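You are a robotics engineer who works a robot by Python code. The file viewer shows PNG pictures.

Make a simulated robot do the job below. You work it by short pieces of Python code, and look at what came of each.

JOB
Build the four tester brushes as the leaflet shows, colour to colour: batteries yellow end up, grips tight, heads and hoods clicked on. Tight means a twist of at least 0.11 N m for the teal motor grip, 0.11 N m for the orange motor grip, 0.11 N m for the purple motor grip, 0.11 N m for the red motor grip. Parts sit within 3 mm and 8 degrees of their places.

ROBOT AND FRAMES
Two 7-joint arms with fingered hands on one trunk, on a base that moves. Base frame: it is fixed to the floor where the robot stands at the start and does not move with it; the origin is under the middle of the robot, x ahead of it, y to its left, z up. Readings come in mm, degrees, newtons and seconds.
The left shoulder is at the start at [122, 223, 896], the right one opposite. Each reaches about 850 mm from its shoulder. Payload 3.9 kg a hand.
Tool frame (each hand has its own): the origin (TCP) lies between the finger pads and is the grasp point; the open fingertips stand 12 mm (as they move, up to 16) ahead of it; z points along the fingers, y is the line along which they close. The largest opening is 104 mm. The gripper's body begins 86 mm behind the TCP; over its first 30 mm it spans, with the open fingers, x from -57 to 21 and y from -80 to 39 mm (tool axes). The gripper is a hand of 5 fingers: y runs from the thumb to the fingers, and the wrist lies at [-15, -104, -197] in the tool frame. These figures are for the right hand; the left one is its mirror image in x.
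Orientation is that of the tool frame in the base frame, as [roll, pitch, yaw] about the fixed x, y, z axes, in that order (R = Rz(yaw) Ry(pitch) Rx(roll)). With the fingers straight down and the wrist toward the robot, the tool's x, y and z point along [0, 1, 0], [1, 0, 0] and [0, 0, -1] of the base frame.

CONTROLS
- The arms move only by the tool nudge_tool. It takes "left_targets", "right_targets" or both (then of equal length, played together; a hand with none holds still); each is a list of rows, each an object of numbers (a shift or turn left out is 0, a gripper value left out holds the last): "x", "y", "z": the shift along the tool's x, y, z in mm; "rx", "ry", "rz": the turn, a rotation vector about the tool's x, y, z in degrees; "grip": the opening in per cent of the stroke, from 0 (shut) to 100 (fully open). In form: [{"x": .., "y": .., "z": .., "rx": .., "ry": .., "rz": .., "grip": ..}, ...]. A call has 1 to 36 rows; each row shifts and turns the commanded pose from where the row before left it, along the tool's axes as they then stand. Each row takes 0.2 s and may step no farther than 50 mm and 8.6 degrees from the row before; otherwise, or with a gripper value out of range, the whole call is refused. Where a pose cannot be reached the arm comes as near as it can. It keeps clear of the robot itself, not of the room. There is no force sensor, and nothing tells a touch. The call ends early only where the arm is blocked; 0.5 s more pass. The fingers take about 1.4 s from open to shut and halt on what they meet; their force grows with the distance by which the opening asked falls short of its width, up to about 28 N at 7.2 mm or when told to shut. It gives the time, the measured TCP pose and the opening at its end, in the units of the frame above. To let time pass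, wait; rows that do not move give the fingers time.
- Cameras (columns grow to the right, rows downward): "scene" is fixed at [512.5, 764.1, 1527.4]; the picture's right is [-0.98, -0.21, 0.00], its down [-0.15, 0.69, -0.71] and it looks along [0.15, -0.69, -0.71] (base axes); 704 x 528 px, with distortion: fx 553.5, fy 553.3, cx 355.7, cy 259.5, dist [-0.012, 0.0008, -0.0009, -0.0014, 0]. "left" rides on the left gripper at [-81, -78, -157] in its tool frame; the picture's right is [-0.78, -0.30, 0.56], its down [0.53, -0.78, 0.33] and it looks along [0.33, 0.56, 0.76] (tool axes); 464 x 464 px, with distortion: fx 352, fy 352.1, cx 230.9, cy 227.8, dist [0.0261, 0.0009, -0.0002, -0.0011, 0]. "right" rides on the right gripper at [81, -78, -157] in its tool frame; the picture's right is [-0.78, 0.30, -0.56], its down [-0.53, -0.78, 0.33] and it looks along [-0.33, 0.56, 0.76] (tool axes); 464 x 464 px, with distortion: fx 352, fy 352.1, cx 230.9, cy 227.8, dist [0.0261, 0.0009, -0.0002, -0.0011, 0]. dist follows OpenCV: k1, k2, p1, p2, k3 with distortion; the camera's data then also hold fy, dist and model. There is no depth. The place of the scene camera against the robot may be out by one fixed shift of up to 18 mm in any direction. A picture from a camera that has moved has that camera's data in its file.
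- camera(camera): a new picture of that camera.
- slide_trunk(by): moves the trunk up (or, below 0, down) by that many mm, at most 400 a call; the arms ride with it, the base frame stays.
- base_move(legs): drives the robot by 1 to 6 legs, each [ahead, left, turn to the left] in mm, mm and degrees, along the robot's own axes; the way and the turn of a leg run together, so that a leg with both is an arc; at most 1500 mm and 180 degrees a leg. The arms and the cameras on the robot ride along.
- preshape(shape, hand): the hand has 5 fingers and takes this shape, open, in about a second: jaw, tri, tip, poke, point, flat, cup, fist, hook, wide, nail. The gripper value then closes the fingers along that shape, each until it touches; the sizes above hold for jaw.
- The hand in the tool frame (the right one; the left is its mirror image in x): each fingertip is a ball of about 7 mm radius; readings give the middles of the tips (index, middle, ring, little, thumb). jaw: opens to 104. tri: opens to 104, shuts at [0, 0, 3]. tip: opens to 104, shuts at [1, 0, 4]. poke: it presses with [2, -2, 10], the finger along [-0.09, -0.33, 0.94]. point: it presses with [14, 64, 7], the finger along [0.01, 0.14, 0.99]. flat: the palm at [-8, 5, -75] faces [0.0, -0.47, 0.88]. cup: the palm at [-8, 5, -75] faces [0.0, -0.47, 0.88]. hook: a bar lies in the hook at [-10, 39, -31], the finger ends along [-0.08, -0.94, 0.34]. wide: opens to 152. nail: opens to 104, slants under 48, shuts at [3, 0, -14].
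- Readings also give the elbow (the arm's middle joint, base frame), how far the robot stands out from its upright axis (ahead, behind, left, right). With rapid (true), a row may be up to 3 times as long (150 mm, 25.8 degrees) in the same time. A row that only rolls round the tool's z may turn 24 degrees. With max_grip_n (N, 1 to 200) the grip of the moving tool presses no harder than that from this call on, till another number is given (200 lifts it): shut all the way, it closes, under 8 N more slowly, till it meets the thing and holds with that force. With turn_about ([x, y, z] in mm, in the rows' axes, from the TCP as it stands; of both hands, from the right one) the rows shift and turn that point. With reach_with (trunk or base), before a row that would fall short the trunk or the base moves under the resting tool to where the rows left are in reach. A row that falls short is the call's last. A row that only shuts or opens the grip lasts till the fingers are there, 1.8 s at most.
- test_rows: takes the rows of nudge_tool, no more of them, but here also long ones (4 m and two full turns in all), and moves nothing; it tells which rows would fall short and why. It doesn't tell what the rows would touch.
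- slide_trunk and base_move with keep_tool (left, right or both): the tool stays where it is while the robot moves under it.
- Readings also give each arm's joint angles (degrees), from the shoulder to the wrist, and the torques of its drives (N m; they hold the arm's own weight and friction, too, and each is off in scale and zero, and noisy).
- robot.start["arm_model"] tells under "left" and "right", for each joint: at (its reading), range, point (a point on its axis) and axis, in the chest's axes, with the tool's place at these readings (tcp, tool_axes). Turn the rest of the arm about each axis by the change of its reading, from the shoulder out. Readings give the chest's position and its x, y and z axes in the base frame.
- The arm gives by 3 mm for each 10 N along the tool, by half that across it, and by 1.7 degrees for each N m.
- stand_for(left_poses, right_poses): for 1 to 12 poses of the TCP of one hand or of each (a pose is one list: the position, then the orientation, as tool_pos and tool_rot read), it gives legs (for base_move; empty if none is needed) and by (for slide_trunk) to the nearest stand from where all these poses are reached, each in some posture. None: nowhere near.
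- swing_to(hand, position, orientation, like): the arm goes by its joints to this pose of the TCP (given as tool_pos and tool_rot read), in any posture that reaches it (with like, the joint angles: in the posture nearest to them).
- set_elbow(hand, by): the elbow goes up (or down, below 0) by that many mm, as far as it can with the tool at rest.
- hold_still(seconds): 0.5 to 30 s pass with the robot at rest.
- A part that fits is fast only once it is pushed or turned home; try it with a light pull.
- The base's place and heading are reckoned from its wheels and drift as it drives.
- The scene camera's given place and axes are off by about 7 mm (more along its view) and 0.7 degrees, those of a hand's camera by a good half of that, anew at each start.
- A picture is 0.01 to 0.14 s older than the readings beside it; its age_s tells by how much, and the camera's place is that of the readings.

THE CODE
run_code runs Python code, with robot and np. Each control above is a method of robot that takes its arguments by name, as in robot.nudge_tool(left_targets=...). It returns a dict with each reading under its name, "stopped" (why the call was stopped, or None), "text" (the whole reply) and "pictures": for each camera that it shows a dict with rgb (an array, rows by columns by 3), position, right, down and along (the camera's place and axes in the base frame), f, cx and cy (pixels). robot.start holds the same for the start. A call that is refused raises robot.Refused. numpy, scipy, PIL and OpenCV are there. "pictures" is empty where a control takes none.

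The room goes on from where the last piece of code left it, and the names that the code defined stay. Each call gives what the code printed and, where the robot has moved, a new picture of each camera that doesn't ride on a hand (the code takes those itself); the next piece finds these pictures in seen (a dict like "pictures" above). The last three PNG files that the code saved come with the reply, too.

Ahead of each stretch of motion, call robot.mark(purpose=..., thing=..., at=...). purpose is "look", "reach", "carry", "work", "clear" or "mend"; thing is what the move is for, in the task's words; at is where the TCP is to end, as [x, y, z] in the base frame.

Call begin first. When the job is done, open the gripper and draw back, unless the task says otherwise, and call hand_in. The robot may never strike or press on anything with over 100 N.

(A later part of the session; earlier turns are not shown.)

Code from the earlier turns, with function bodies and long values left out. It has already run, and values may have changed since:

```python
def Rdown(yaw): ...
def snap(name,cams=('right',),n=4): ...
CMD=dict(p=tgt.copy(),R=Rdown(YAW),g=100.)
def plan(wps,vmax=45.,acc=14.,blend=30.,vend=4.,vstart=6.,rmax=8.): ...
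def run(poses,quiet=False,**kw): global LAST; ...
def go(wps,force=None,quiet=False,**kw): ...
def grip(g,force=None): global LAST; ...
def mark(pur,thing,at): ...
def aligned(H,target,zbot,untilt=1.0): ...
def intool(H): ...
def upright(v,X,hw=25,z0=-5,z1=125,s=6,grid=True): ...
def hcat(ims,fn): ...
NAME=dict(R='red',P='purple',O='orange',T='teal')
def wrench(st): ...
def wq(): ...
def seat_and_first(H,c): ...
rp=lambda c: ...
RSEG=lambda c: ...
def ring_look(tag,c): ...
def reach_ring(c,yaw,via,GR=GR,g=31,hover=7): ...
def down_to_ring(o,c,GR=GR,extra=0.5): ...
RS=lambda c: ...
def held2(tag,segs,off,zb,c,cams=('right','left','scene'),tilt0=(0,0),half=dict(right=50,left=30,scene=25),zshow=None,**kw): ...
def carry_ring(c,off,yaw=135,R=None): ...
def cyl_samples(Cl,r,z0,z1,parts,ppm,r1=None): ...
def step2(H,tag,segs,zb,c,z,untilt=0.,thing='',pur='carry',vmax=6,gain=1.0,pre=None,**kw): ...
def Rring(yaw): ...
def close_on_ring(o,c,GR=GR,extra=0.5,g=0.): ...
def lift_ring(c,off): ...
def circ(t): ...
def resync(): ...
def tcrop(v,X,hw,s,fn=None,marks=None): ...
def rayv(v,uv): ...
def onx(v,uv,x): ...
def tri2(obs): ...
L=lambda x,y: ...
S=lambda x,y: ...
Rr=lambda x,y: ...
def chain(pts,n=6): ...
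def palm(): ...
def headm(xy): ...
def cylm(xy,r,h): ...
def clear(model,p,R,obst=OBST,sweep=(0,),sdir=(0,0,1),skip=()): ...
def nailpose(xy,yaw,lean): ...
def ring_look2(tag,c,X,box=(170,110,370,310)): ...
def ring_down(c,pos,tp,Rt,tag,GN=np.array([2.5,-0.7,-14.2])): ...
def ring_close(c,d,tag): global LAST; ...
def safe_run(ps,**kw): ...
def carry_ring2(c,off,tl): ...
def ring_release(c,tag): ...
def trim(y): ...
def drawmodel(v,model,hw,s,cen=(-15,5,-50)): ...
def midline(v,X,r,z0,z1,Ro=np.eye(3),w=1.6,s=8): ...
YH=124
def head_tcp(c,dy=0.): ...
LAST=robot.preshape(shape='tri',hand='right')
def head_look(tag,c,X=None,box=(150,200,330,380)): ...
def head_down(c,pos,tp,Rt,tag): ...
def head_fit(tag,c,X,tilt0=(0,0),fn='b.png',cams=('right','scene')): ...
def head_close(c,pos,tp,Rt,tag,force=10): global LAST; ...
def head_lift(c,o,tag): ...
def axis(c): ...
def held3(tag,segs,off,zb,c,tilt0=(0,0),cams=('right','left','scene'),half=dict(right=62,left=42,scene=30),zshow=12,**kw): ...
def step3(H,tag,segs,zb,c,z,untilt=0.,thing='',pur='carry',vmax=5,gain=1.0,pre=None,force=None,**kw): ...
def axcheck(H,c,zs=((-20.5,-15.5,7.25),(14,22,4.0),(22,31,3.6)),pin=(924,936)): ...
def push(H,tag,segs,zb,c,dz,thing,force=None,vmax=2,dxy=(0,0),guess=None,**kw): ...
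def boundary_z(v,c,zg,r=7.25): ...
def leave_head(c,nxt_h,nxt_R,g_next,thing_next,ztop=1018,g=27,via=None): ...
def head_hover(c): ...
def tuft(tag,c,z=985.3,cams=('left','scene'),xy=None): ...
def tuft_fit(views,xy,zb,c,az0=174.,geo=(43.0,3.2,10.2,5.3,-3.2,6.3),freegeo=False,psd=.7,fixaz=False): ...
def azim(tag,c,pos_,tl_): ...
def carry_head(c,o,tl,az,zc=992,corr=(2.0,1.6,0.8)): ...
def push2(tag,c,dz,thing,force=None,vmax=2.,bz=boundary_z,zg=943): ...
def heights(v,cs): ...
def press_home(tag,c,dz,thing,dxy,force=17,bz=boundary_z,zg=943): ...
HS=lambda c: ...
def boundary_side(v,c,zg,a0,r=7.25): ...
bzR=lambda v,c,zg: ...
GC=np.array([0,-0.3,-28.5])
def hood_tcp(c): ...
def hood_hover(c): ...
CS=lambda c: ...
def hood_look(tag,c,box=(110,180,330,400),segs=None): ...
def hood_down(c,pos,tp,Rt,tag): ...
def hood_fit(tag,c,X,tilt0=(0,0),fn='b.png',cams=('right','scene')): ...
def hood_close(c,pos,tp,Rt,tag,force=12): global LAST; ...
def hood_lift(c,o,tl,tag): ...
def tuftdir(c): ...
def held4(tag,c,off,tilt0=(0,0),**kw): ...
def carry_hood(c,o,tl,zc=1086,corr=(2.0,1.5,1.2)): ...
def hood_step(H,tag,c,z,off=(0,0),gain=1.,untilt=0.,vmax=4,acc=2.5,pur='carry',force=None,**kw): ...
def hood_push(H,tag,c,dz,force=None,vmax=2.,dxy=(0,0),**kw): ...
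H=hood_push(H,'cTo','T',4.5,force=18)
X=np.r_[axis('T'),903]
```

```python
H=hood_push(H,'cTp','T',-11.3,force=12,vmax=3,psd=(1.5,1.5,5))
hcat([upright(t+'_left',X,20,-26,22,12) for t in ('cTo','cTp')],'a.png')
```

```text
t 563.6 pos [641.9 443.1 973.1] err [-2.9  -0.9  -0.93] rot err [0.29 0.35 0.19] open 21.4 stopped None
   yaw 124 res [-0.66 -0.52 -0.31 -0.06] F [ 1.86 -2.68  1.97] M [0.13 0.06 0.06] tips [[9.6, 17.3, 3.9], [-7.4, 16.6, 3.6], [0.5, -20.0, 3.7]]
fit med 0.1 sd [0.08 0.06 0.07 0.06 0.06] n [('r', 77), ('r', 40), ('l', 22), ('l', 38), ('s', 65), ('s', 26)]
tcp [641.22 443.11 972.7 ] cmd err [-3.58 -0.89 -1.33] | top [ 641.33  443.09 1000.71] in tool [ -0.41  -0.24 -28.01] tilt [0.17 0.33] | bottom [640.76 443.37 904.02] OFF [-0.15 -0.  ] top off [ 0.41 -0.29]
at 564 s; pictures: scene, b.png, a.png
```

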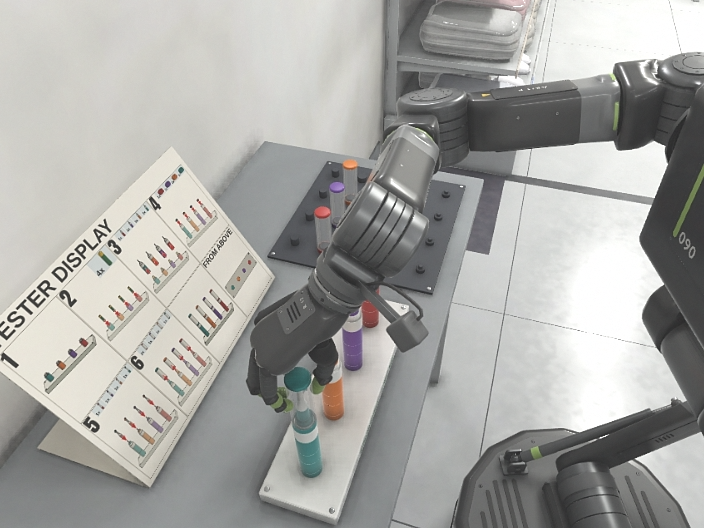

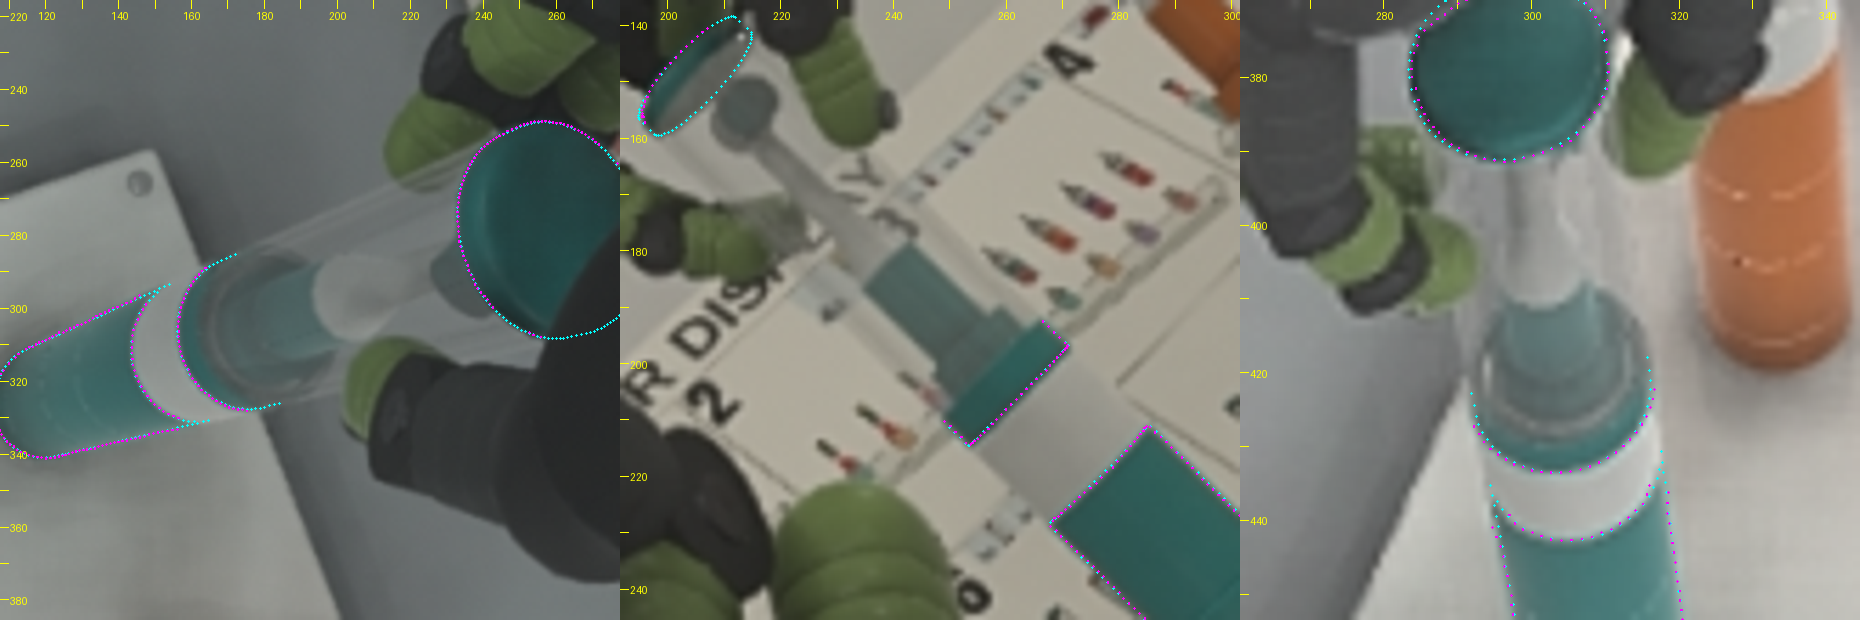

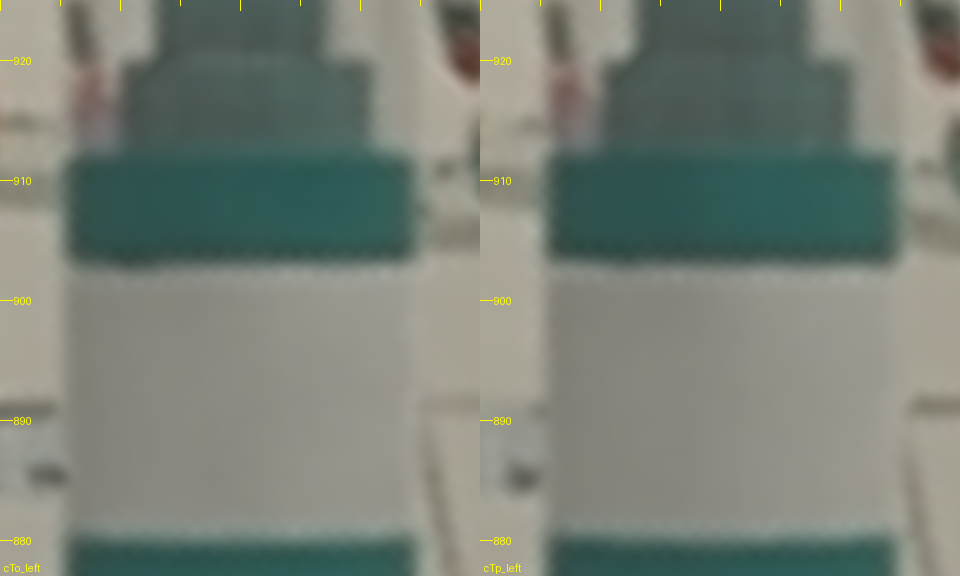

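```python
H=hood_push(H,'cTq','T',-2.0,vmax=2,psd=(1.5,1.5,5))
assert H['bot'][2]<904.4 and wrench(LAST)[1][2]>3
def leave_hood(c,nxt):
    p0=CMD['p'].copy(); mark('clear',NAME[c]+' hood',[p0[0],p0[1],1034]); grip(38,force=28)
    h=hood_hover(nxt); mark('reach',NAME[nxt]+' hood',h)
    w=[([p0[0],p0[1],1034],None,38),([max(p0[0]-10,620)+(8 if h[1]>-100 else 0),min(120,p0[1]-65),1034],Rdown(YH),38),([h[0],h[1],945],None,38),(h,None,38)]
    ps=plan(w,blend=[9,40,45],vmax=46,acc=9,vstart=5,vend=3); print(np.round([a[0] for a in ps]).astype(int).tolist())
    safe_run(ps); return hood_look('c%sa'%nxt,nxt)
pos,tp,Rt=leave_hood('T','O')
```

```text
t 564.3 pos [641.8 443.3 973.6] err [-3.   -0.7  -2.43] rot err [0.17 0.52 0.09] open 20.9 stopped None
   yaw 124 res [ 0.27 -0.64  0.02  0.04] F [ 0.13 -2.59  6.07] M [ 0.17 -0.09 -0.03] tips [[8.4, 16.7, 4.2], [-7.4, 16.6, 3.6], [0.5, -20.0, 3.7]]
fit med 0.1 sd [0.08 0.06 0.07 0.06 0.06] n [('r', 78), ('r', 40), ('l', 21), ('l', 39), ('s', 65), ('s', 27)]
tcp [640.99 443.22 973.12] cmd err [-3.8  -0.78 -2.91] | top [ 641.14  442.98 1000.71] in tool [ -0.62  -0.34 -27.58] tilt [0.21 0.28] | bottom [640.66 443.33 904.01] OFF [-0.26 -0.04] top off [ 0.23 -0.4 ]
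t 565.8 pos [641.9 442.7 977.2] err [-2.9  -1.3   1.17] rot err [0.23 0.43 0.09] open 39.4 stopped None
 tips [[9.0, 26.4, 4.4], [-8.1, 26.6, 4.6], [-24.7, -6.5, -57.4], [-35.8, -7.7, -64.0], [0.1, -28.2, 2.2]]
[[645, 444, 985], [645, 444, 1002], [645, 444, 1027], [644, 413, 1034], [643, 372, 1034], [641, 328, 1034], [640, 284, 1034], [638, 240, 1034], [637, 196, 1034], [636, 152, 1034], [640, 108, 1029], [651, 67, 1017], [663, 27, 1004], [675, -13, 991], [687, -54, 978], [699, -94, 966], [710, -130, 953], [717, -151, 931], [718, -157, 908], [719, -158, 893], [719, -158, 886]]
t 570.5 pos [ 716.5 -159.1  884.7] err [-2.04 -1.24 -1.3 ] rot err [-0.06  0.08  0.2 ] open 39.4 stopped None
fit med 0.08 sd [0.21 0.09 0.33 0.09 0.09] n [('r', 119), ('r', 46)]
hood [ 716.34 -158.86  862.82] vs map [-0.45 -0.33  0.36] in tool [ 0.14  0.41 21.96] tp-cmd [-2.43 -1.34 -1.22]
   yaw 124 res [ 0.03 -0.08  0.01  0.03] F [-0.29  0.21  0.28] M [-0.14 -0.03 -0.12] tips [[9.0, 26.4, 4.4], [-8.1, 26.6, 4.6], [0.1, -28.2, 2.2]]
at 570 s; pictures: scene, b.png
```

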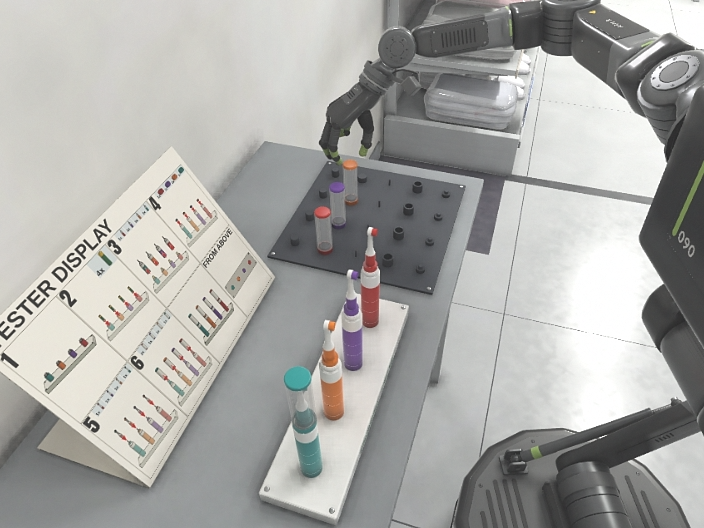

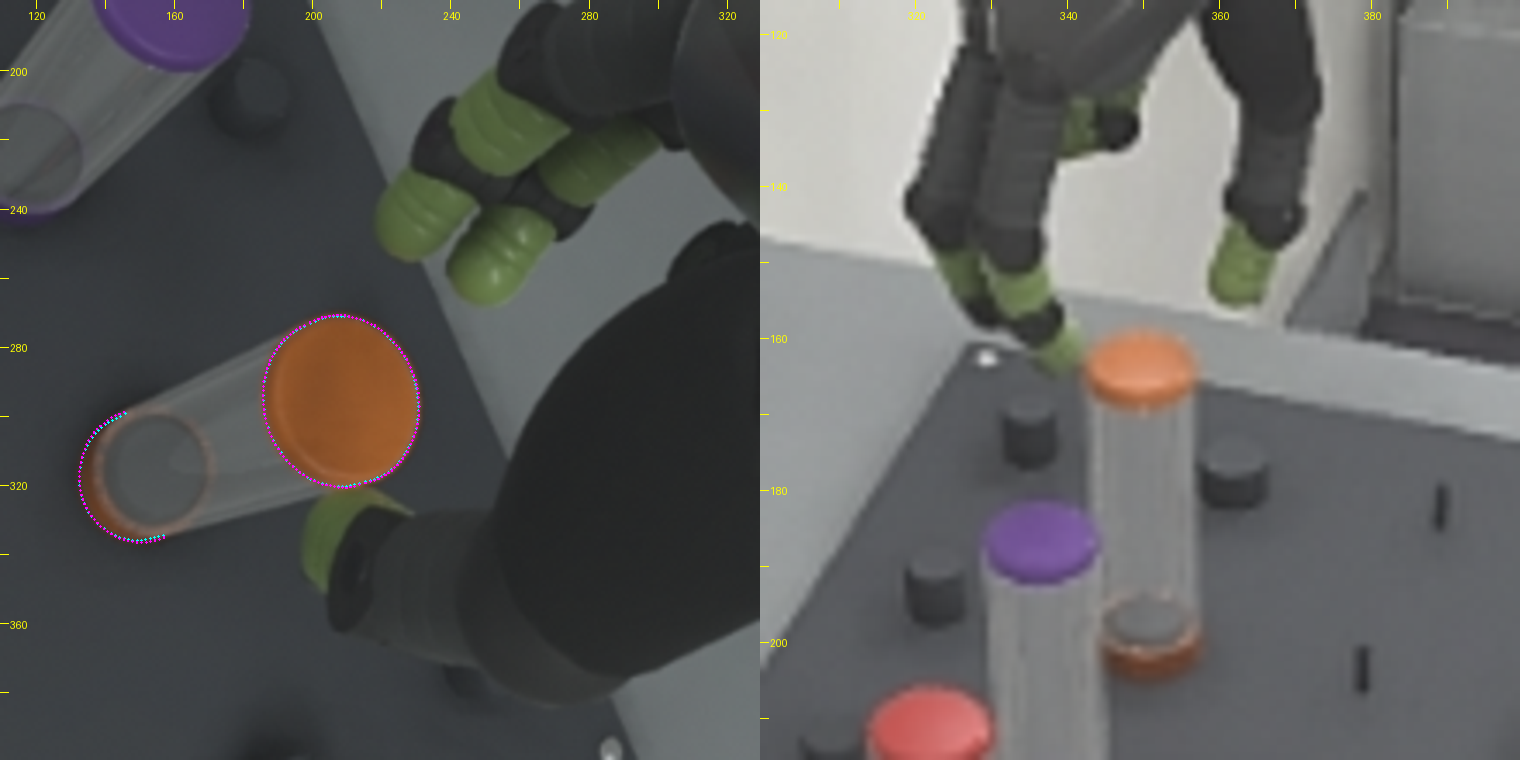

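```python
def hood_pick(c,pos,tp,Rt):
    pos,tp,Rt=hood_down(c,pos,tp+[0.9,0,0],Rt,'c%sb'%c)
    assert np.linalg.norm((Rt.T@(pos-tp))[:2]-GC[:2])<3
    o,tl,pos=hood_close(c,pos,tp,Rt,'c%sc'%c)
    assert np.linalg.norm(o[:2]-GC[:2])<2.5 and np.linalg.norm(tl)<3
    return hood_lift(c,o,tl,'c%sd'%c)
o,tl,pos=hood_pick('O',pos,tp,Rt)
```

```text
t 572.6 pos [ 717.3 -158.8  834.5] err [-0.79 -1.45 -0.7 ] rot err [0.03 0.14 0.2 ] open 39.4 stopped None
[[9.0, 26.4, 4.4], [-8.1, 26.6, 4.6], [-24.9, -6.4, -54.4], [-35.4, -7.8, -62.0], [0.1, -28.2, 2.2]]
fit med 0.05 sd [0.23 0.07 0.28 0.07 0.08] n [('r', 103), ('r', 54)]
hood [ 716.9  -158.97  862.48] vs map [ 0.56 -0.11 -0.34] in tool [ -1.03  -0.94 -28.19] tp-cmd [-1.03 -0.23 -0.91]
   yaw 124 res [-0.13 -0.07 -0.1   0.03] F [ 0.15 -0.1   0.62] M [-0.11  0.17 -0.03] tips [[9.0, 26.4, 4.4], [-8.1, 26.6, 4.6], [0.1, -28.2, 2.2]]
t 574.3 pos [ 715.4 -158.8  835.7] err [-2.72 -0.54  0.5 ] rot err [-0.06  0.08  0.2 ] open 22.5 stopped None
   yaw 124 res [-0.1   0.02  0.03 -0.  ] F [ 0.23 -0.23 -0.48] M [ 0.09 -0.02  0.03] tips [[8.6, 16.7, 4.0], [-8.6, 16.2, 3.5], [0.5, -19.8, 2.9]]
fit med 0.05 sd [0.16 0.07 0.19 0.08 0.08] n [('r', 105), ('r', 54), ('s', 36), ('s', 20)]
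hood [ 715.26 -158.7   862.44] tilt [-0.32  0.51] in tool [ -0.24   0.28 -27.19]
t 575.6 pos [ 715.6 -158.3  860.8] err [-2.52 -0.04 -0.4 ] rot err [-0.06  0.08  0.2 ] open 21.5 stopped None
   yaw 124 res [ 0.03 -0.03 -0.08  0.02] F [-1.05 -0.11  0.6 ] M [-0.07 -0.06 -0.08] tips [[6.8, 16.4, 3.7], [-8.6, 16.2, 3.5], [0.1, -20.9, 3.9]]
fit med 0.07 sd [0.16 0.07 0.19 0.08 0.08] n [('r', 103), ('r', 54), ('s', 36), ('s', 20)]
hood [ 715.53 -158.96  887.39] tilt [0.82 1.35] in tool [ -0.98  -0.16 -27.34]
at 576 s; pictures: scene, b.png, a.png
```

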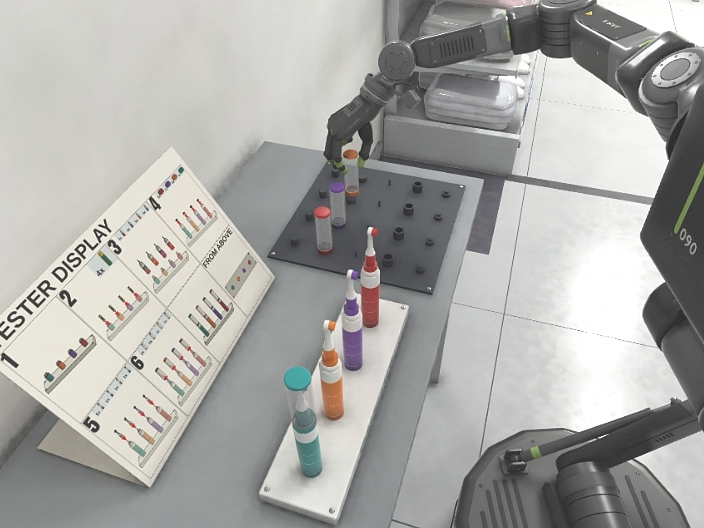

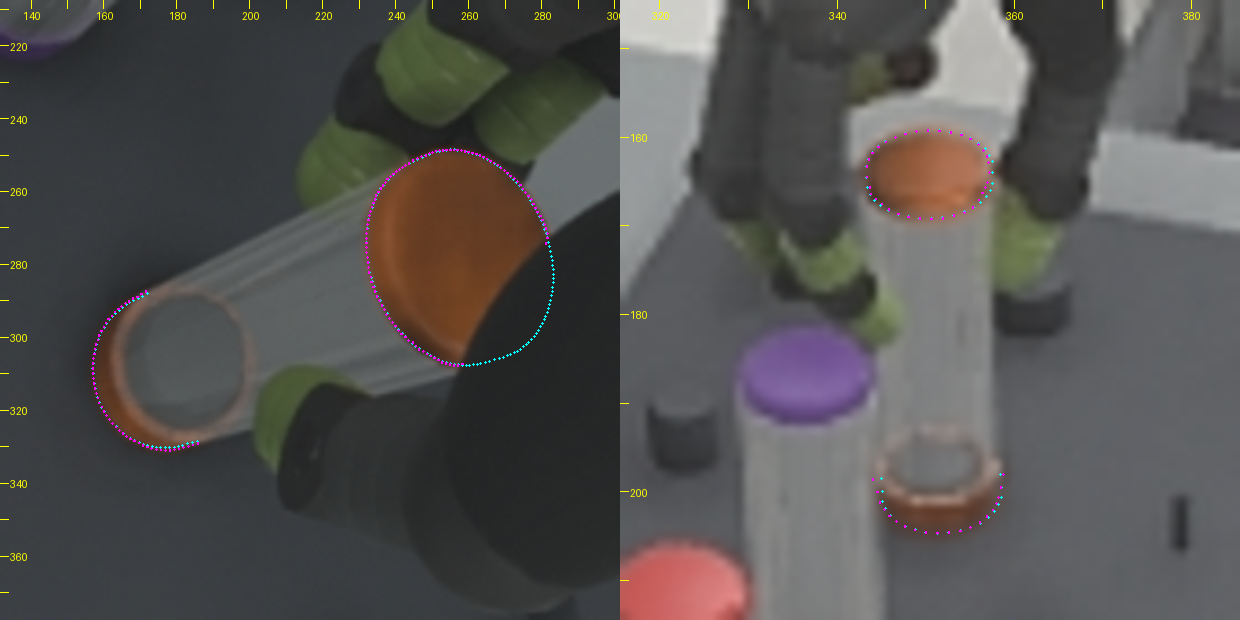

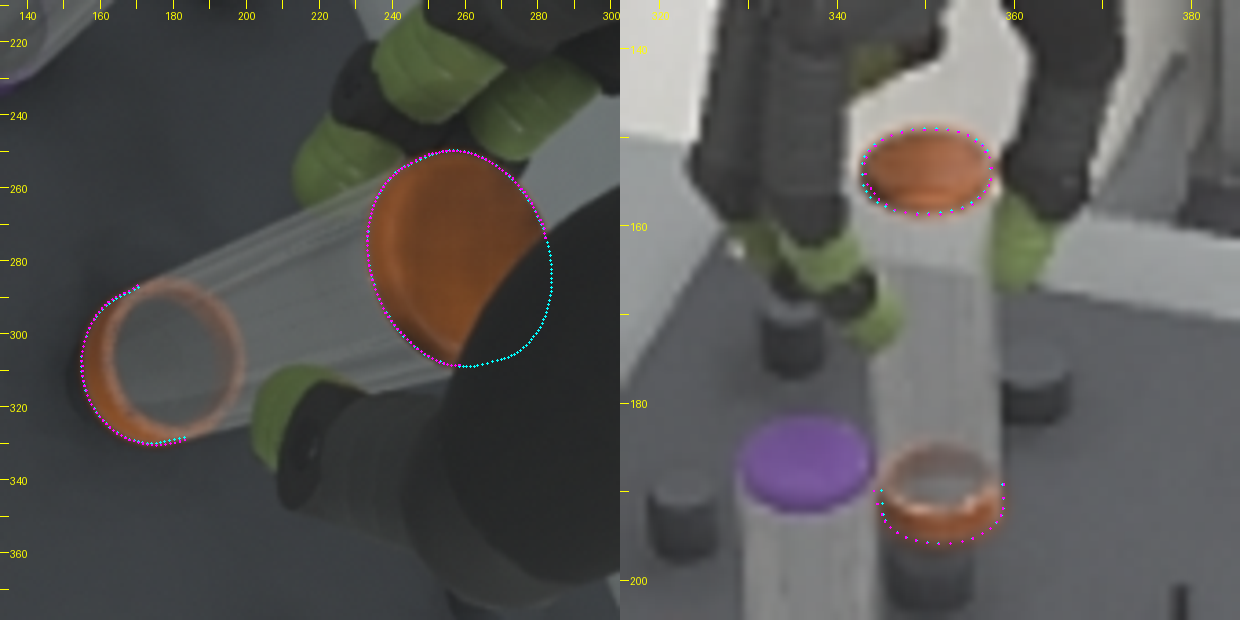

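```python
H=carry_hood('O',o,tl,corr=(3.0,1.0,0.))
```

```text
t 580.5 pos [ 630.5  354.2 1068.5] err [-2.26 -1.27  0.15] rot err [0.05 0.35 0.3 ] open 19.9 stopped None
   yaw 124 res [ 0.15  0.1   0.03 -0.05] F [-0.2  -0.97  0.04] M [0.19 0.03 0.16] tips [[8.9, 15.8, 4.4], [-8.2, 16.1, 3.8], [-0.3, -20.3, 3.5]]
[89.2, 22.6, -64.3, 101.9, 59.3, -93.2, 50.9]
fit med 0.1 sd [0.07 0.07 0.07 0.06 0.07] n [('r', 106), ('r', 46), ('l', 40), ('l', 37), ('s', 67), ('s', 31)]
tcp [ 630.74  354.32 1067.98] cmd err [-2.02 -1.15 -0.37] | top [ 630.09  355.   1095.33] in tool [  0.34   0.03 -27.36] tilt [-1.39 -0.34] | bottom [630.66 352.66 998.66] OFF [-0.47 -1.21] top off [-1.04  1.13]
at 581 s; pictures: scene, b.png
```

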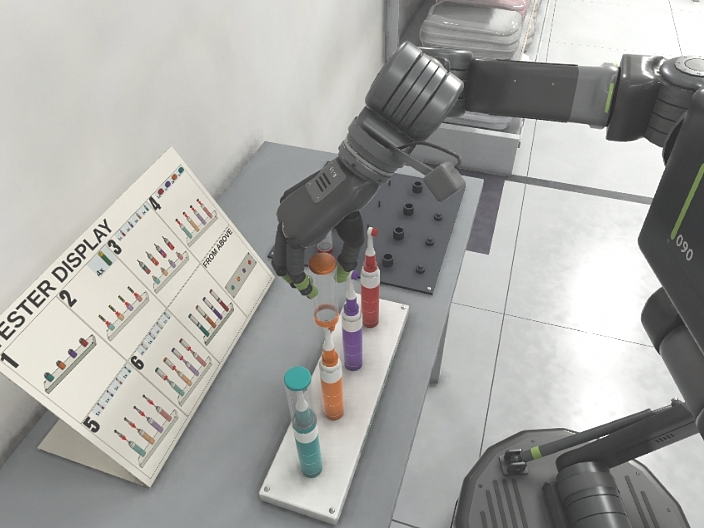

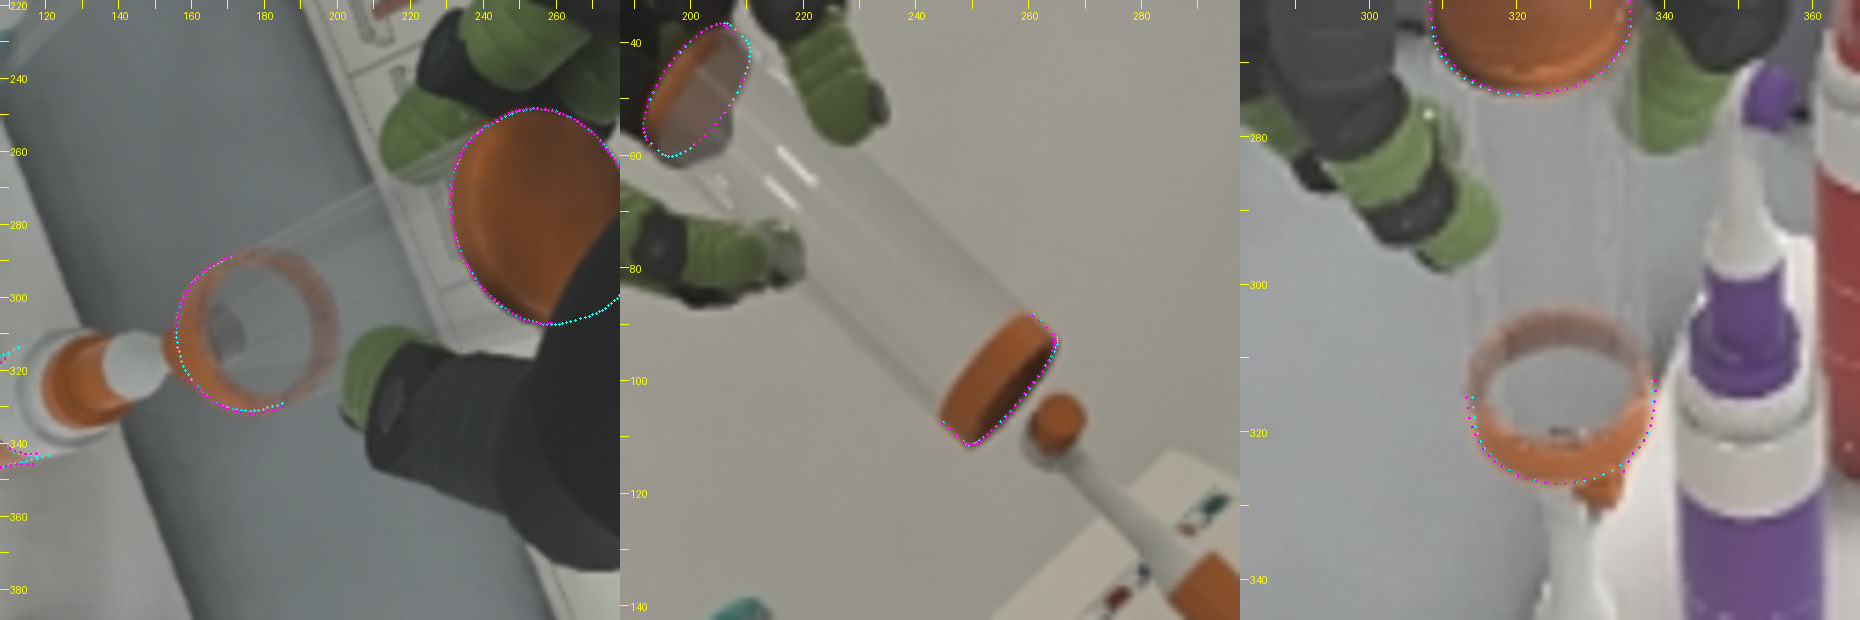

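```python
def hood_over(H,tag,c,z=924.5):
    w1=aligned(H,axis(c)+1.9*tuftdir(c),994.5,1.0); w2=aligned(H,axis(c)+1.6*tuftdir(c),970,1.0); w3=aligned(H,axis(c)+0.3*tuftdir(c),z,1.0)
    mark('carry',NAME[c]+' hood',w3[0])
    go([w1],vmax=3,acc=3,vstart=2,vend=2,rmax=2.5,quiet=True) if False else None
    ps=plan([w1],vmax=3,acc=3,vstart=2,vend=2.5,rmax=2.5)
    keep=dict(CMD); CMD.update(p=w1[0].copy(),R=w1[1].copy()); ps2=plan([w2,w3],vmax=11,acc=3,vstart=3,vend=1.5,blend=8); CMD.update(keep)
    run(ps+ps2)
    snap(tag,('right','left','scene')); wq()
    return held4(tag,c,intool(H),(0,0))
H=hood_over(H,'cOi','O')
```

```text
t 583.2 pos [630.1 353.4 994.3] err [-3.24 -1.62  0.09] rot err [-0.2   0.29  0.31] open 20.0 stopped None
   yaw 124 res [ 0.25 -0.09  0.09  0.03] F [-0.46 -0.53 -0.91] M [ 0.25 -0.24  0.  ] tips [[7.1, 16.2, 4.2], [-8.8, 15.5, 3.3], [-0.3, -20.3, 3.5]]
fit med 0.21 sd [0.09 0.07 0.09 0.08 0.07] n [('r', 102), ('r', 48), ('l', 42), ('l', 39), ('s', 61), ('s', 26)]
tcp [629.47 353.7  993.45] cmd err [-3.86 -1.32 -0.76] | top [ 629.41  352.7  1021.32] in tool [ -0.84  -0.23 -27.88] tilt [0.58 0.52] | bottom [628.53 353.67 924.63] OFF [-2.6 -0.2] top off [-1.72 -1.18]
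at 583 s; pictures: scene, b.png
```

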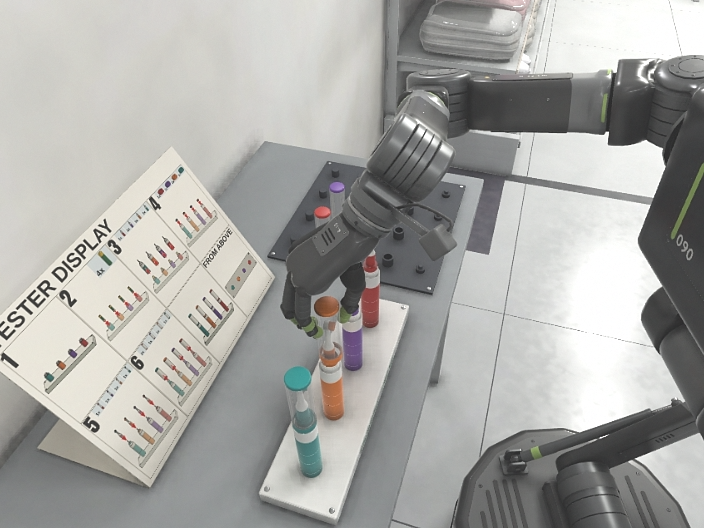

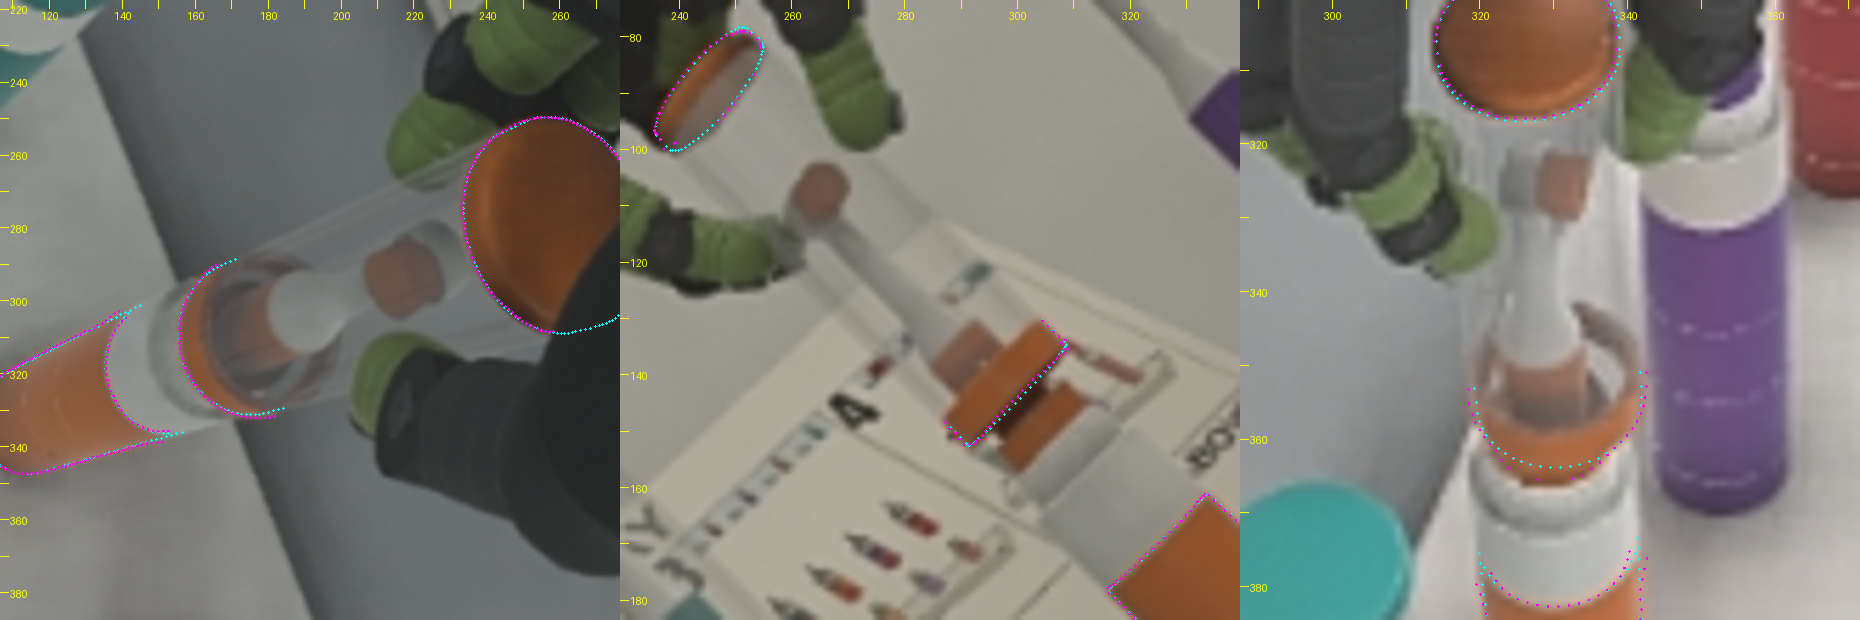

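```python
def hood_centre(H,c):
    H=hood_step(H,'c%sk'%c,c,921.6,gain=0.85,vmax=2.5)
    if np.linalg.norm(H['bot'][:2]-axis(c))<0.85:
        H=hood_step(H,'c%sl'%c,c,913.5,gain=0.6,vmax=3)
    return H
H=hood_centre(H,'O')
```

```text
t 584.0 pos [631.6 355.1 991. ] err [-3.95 -0.09 -0.18] rot err [-0.2   0.29  0.51] open 19.9 stopped None
   yaw 124 res [-0.41 -0.04  0.09 -0.05] F [ 1.38  1.2  -0.38] M [-0.15  0.16  0.07] tips [[8.9, 15.8, 3.8], [-8.8, 15.5, 3.3], [0.4, -21.4, 2.7]]
fit med 0.16 sd [0.09 0.07 0.09 0.07 0.07] n [('r', 97), ('r', 48), ('l', 51), ('l', 37), ('s', 61), ('s', 30)]
tcp [631.1  354.47 991.66] cmd err [-4.45 -0.72  0.48] | top [ 631.42  353.31 1017.97] in tool [ -1.2   -0.04 -26.31] tilt [1.35 0.42] | bottom [630.71 355.58 921.3 ] OFF [-0.42  1.7 ] top off [ 0.29 -0.57]
at 584 s; pictures: scene, b.png
```

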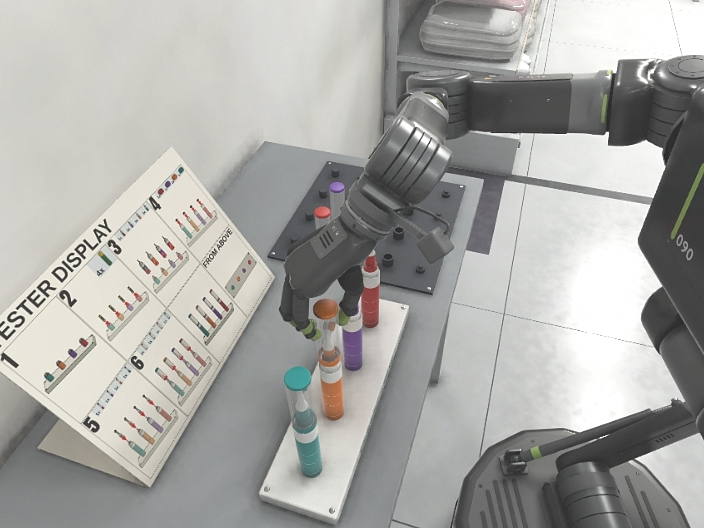

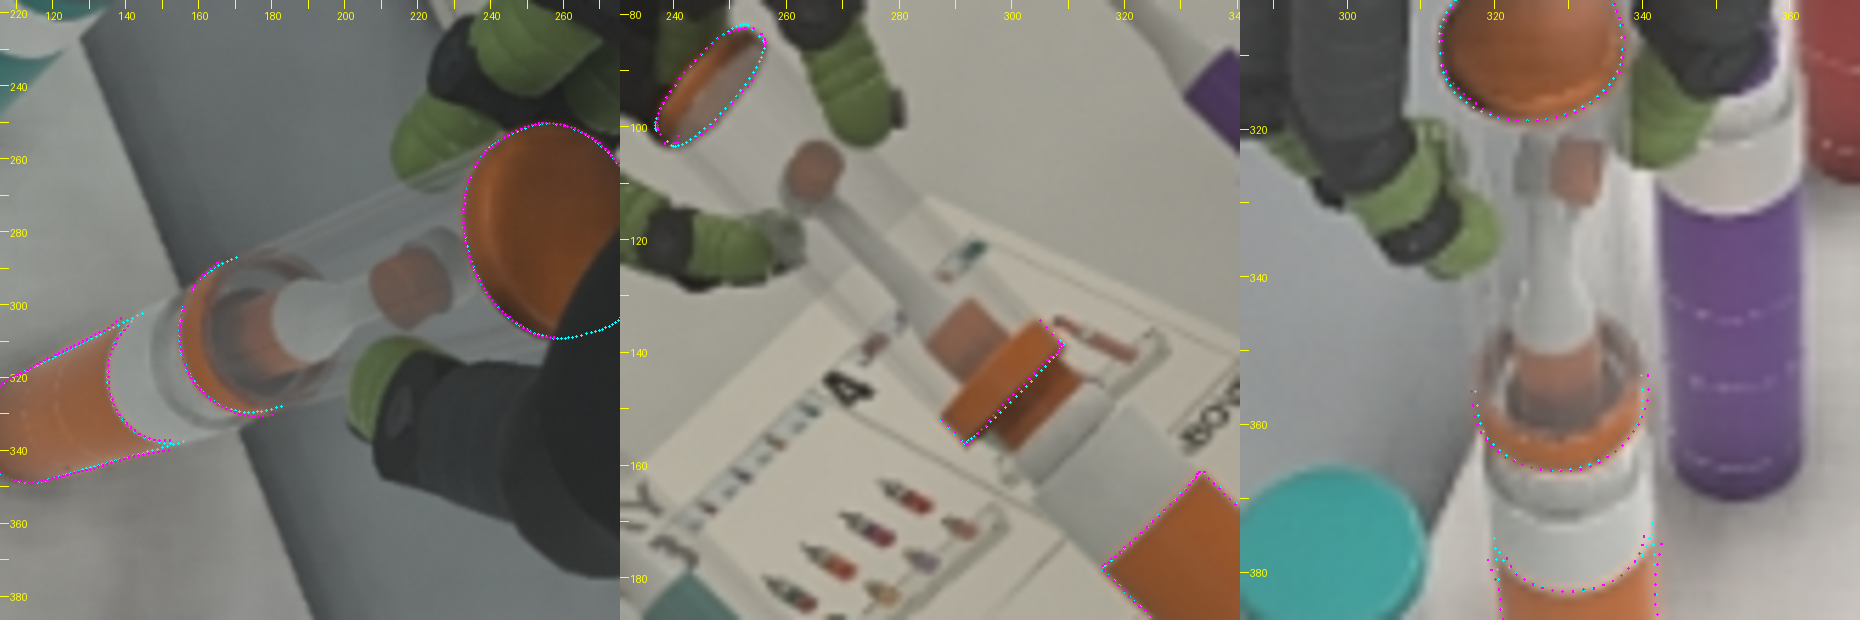

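```python
H=hood_step(H,'cOk2','O',920.9,gain=0.85,vmax=2)
if np.linalg.norm(H['bot'][:2]-axis('O'))<0.85:
    H=hood_step(H,'cOl','O',913.5,gain=0.6,vmax=3)
```

```text
t 584.5 pos [632.7 352.9 990.1] err [-3.2  -0.84 -0.67] rot err [-0.2   0.29  0.51] open 19.9 stopped None
   yaw 124 res [ 0.21  0.06  0.08 -0.05] F [-0.24 -1.    0.14] M [0.22 0.01 0.17] tips [[8.9, 15.8, 3.8], [-8.8, 15.5, 3.3], [0.4, -21.4, 2.7]]
fit med 0.19 sd [0.08 0.07 0.09 0.07 0.07] n [('r', 97), ('r', 52), ('l', 42), ('l', 37), ('s', 61), ('s', 29)]
tcp [632.09 352.47 990.53] cmd err [-3.81 -1.27 -0.24] | top [ 631.84  351.35 1017.64] in tool [ -0.84  -0.43 -27.12] tilt [1.49 0.44] | bottom [631.1  353.86 920.98] OFF [-0.03 -0.02] top off [ 0.71 -2.53]
t 585.4 pos [632.4 350.8 983.2] err [-3.52 -2.96 -0.1 ] rot err [-0.31  0.46  0.31] open 19.7 stopped None
   yaw 124 res [-0.25 -0.08  0.08  0.02] F [ 0.75  1.41 -0.45] M [-0.15  0.03 -0.06] tips [[8.9, 15.8, 3.8], [-8.8, 15.8, 4.8], [-0.6, -20.3, 2.8]]
fit med 0.22 sd [0.08 0.07 0.08 0.07 0.07] n [('r', 95), ('r', 54), ('l', 37), ('l', 37), ('s', 60), ('s', 30)]
tcp [632.51 352.29 983.02] cmd err [-3.41 -1.47 -0.28] | top [ 632.08  350.8  1010.6 ] in tool [ -1.04  -0.85 -27.59] tilt [1.59 0.1 ] | bottom [631.9  353.48 913.94] OFF [ 0.77 -0.4 ] top off [ 0.95 -3.08]
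at 585 s; pictures: scene, b.png
```

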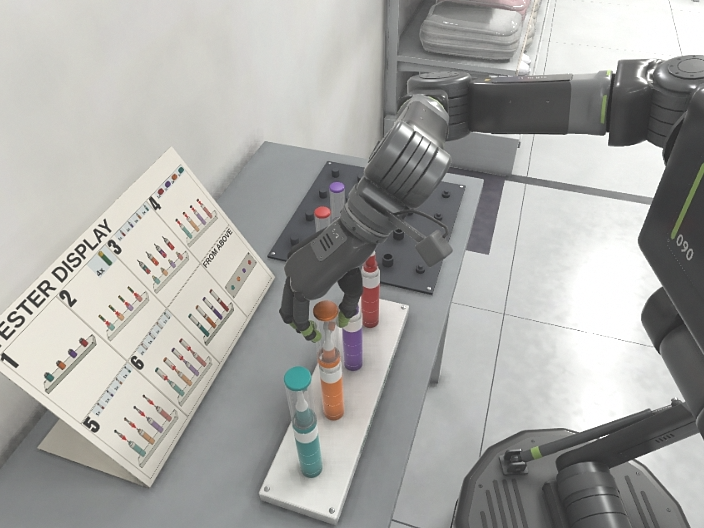

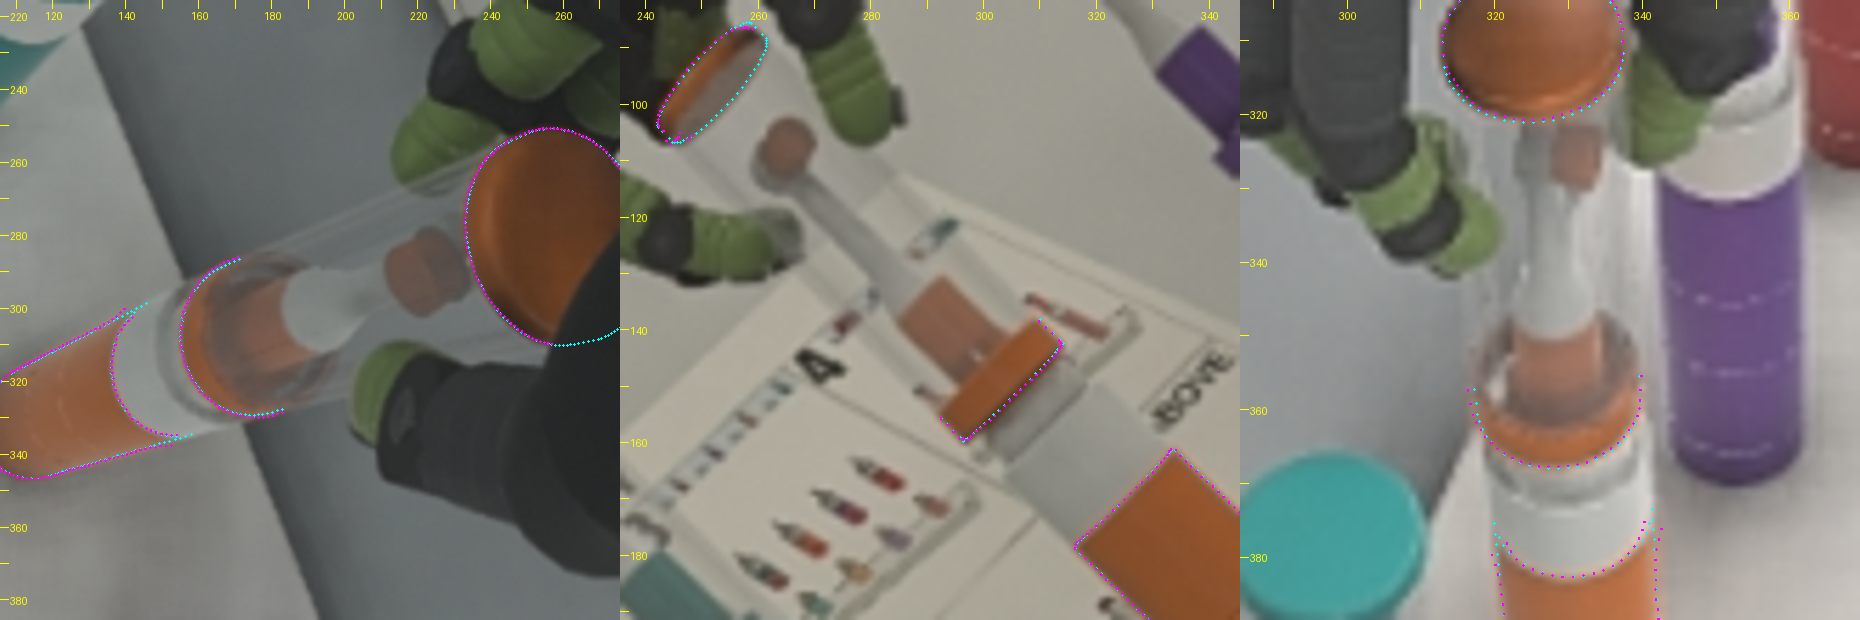

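```python
H=hood_step(H,'cOl2','O',912.9,off=(-0.2,-0.3),gain=0.8,untilt=0.9,vmax=2)
```

```text
t 586.2 pos [630.4 354.1 982.4] err [-4.63 -1.46  0.13] rot err [-0.1   0.21  0.3 ] open 19.7 stopped None
   yaw 124 res [-0.24  0.09 -0.08 -0.04] F [0.42 0.98 0.16] M [-0.29  0.16 -0.02] tips [[8.9, 15.8, 3.8], [-8.8, 15.8, 4.8], [-0.6, -20.3, 2.8]]
fit med 0.08 sd [0.08 0.06 0.08 0.07 0.07] n [('r', 96), ('r', 54), ('l', 42), ('l', 39), ('s', 60), ('s', 30)]
tcp [631.31 354.56 982.02] cmd err [-3.72 -1.   -0.25] | top [ 631.19  353.65 1009.05] in tool [ -1.26  -0.51 -27.01] tilt [0.56 0.08] | bottom [631.06 354.6  912.36] OFF [-0.07  0.72] top off [ 0.06 -0.23]
at 586 s; pictures: scene, b.png
```

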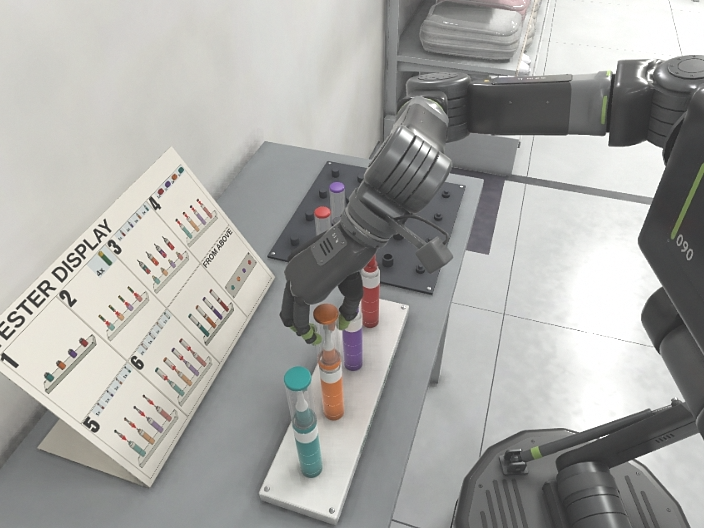

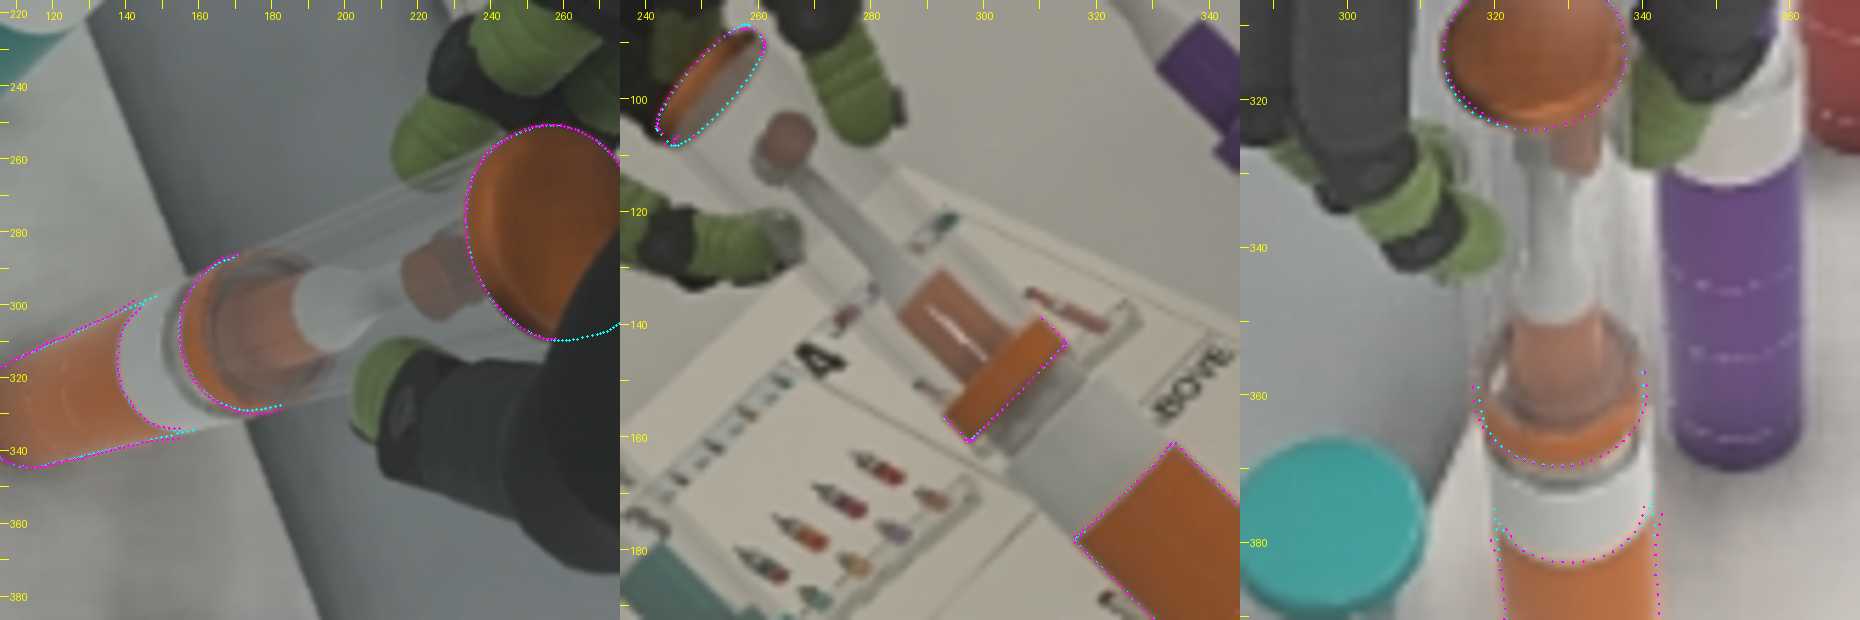

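```python
def hood_home(H,c):
    H=hood_step(H,'c%sm'%c,c,907.6,gain=0.5,vmax=2,pur='work',psd=(1.5,1.5,3))
    if H['bot'][2]<908.6 and wrench(LAST)[1][2]>-4:
        H=hood_push(H,'c%so'%c,c,H['bot'][2]-896.0,force=18,dxy=(axis(c)-(H['pos'][:2]*.7+H['bot'][:2]*.3))*.5,psd=(1.5,1.5,5))
        hcat([upright('c%s%s_left'%(c,t),np.r_[axis(c),903],20,-26,22,12) for t in 'mo'],'a.png')
    return H
H=hood_home(H,'O')
```

```text
t 587.1 pos [632.3 354.3 978.1] err [-2.77 -0.9   0.59] rot err [0.12 0.24 0.4 ] open 19.7 stopped None
   yaw 124 res [ 0.26 -0.03  0.07  0.01] F [-0.52 -0.68 -0.74] M [ 0.23 -0.18  0.04] tips [[8.9, 15.8, 3.8], [-8.8, 15.8, 4.8], [-0.6, -20.3, 2.8]]
fit med 0.1 sd [0.08 0.07 0.08 0.07 0.06] n [('r', 96), ('r', 50), ('l', 39), ('l', 39), ('s', 59), ('s', 30)]
tcp [631.79 354.18 977.38] cmd err [-3.27 -1.03 -0.13] | top [ 631.65  353.13 1004.5 ] in tool [ -1.31  -0.58 -27.11] tilt [0.7  0.22] | bottom [631.27 354.31 907.81] OFF [0.14 0.43] top off [ 0.52 -0.75]
t 588.7 pos [631.  354.9 970.8] err [-3.86 -0.5   5.1 ] rot err [ 0.29 -0.01  0.41] open 20.2 stopped None
   yaw 124 res [-0.83  0.78 -0.72 -0.08] F [ -0.1   -0.42 -11.76] M [ 0.18 -0.17  0.01] tips [[7.6, 15.9, 3.4], [-8.1, 16.5, 4.0], [-1.2, -19.9, 2.9]]
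fit med 0.09 sd [0.08 0.06 0.08 0.07 0.06] n [('r', 95), ('r', 51), ('l', 41), ('l', 39), ('s', 59), ('s', 30)]
tcp [631.28 354.54 971.11] cmd err [-3.58 -0.86  5.41] | top [ 630.97  353.87 1000.38] in tool [ -0.91  -0.28 -29.27] tilt [0.07 0.09] | bottom [630.81 354.   903.68] OFF [-0.32  0.12] top off [-0.16 -0.01]
at 589 s; pictures: scene, b.png, a.png
```

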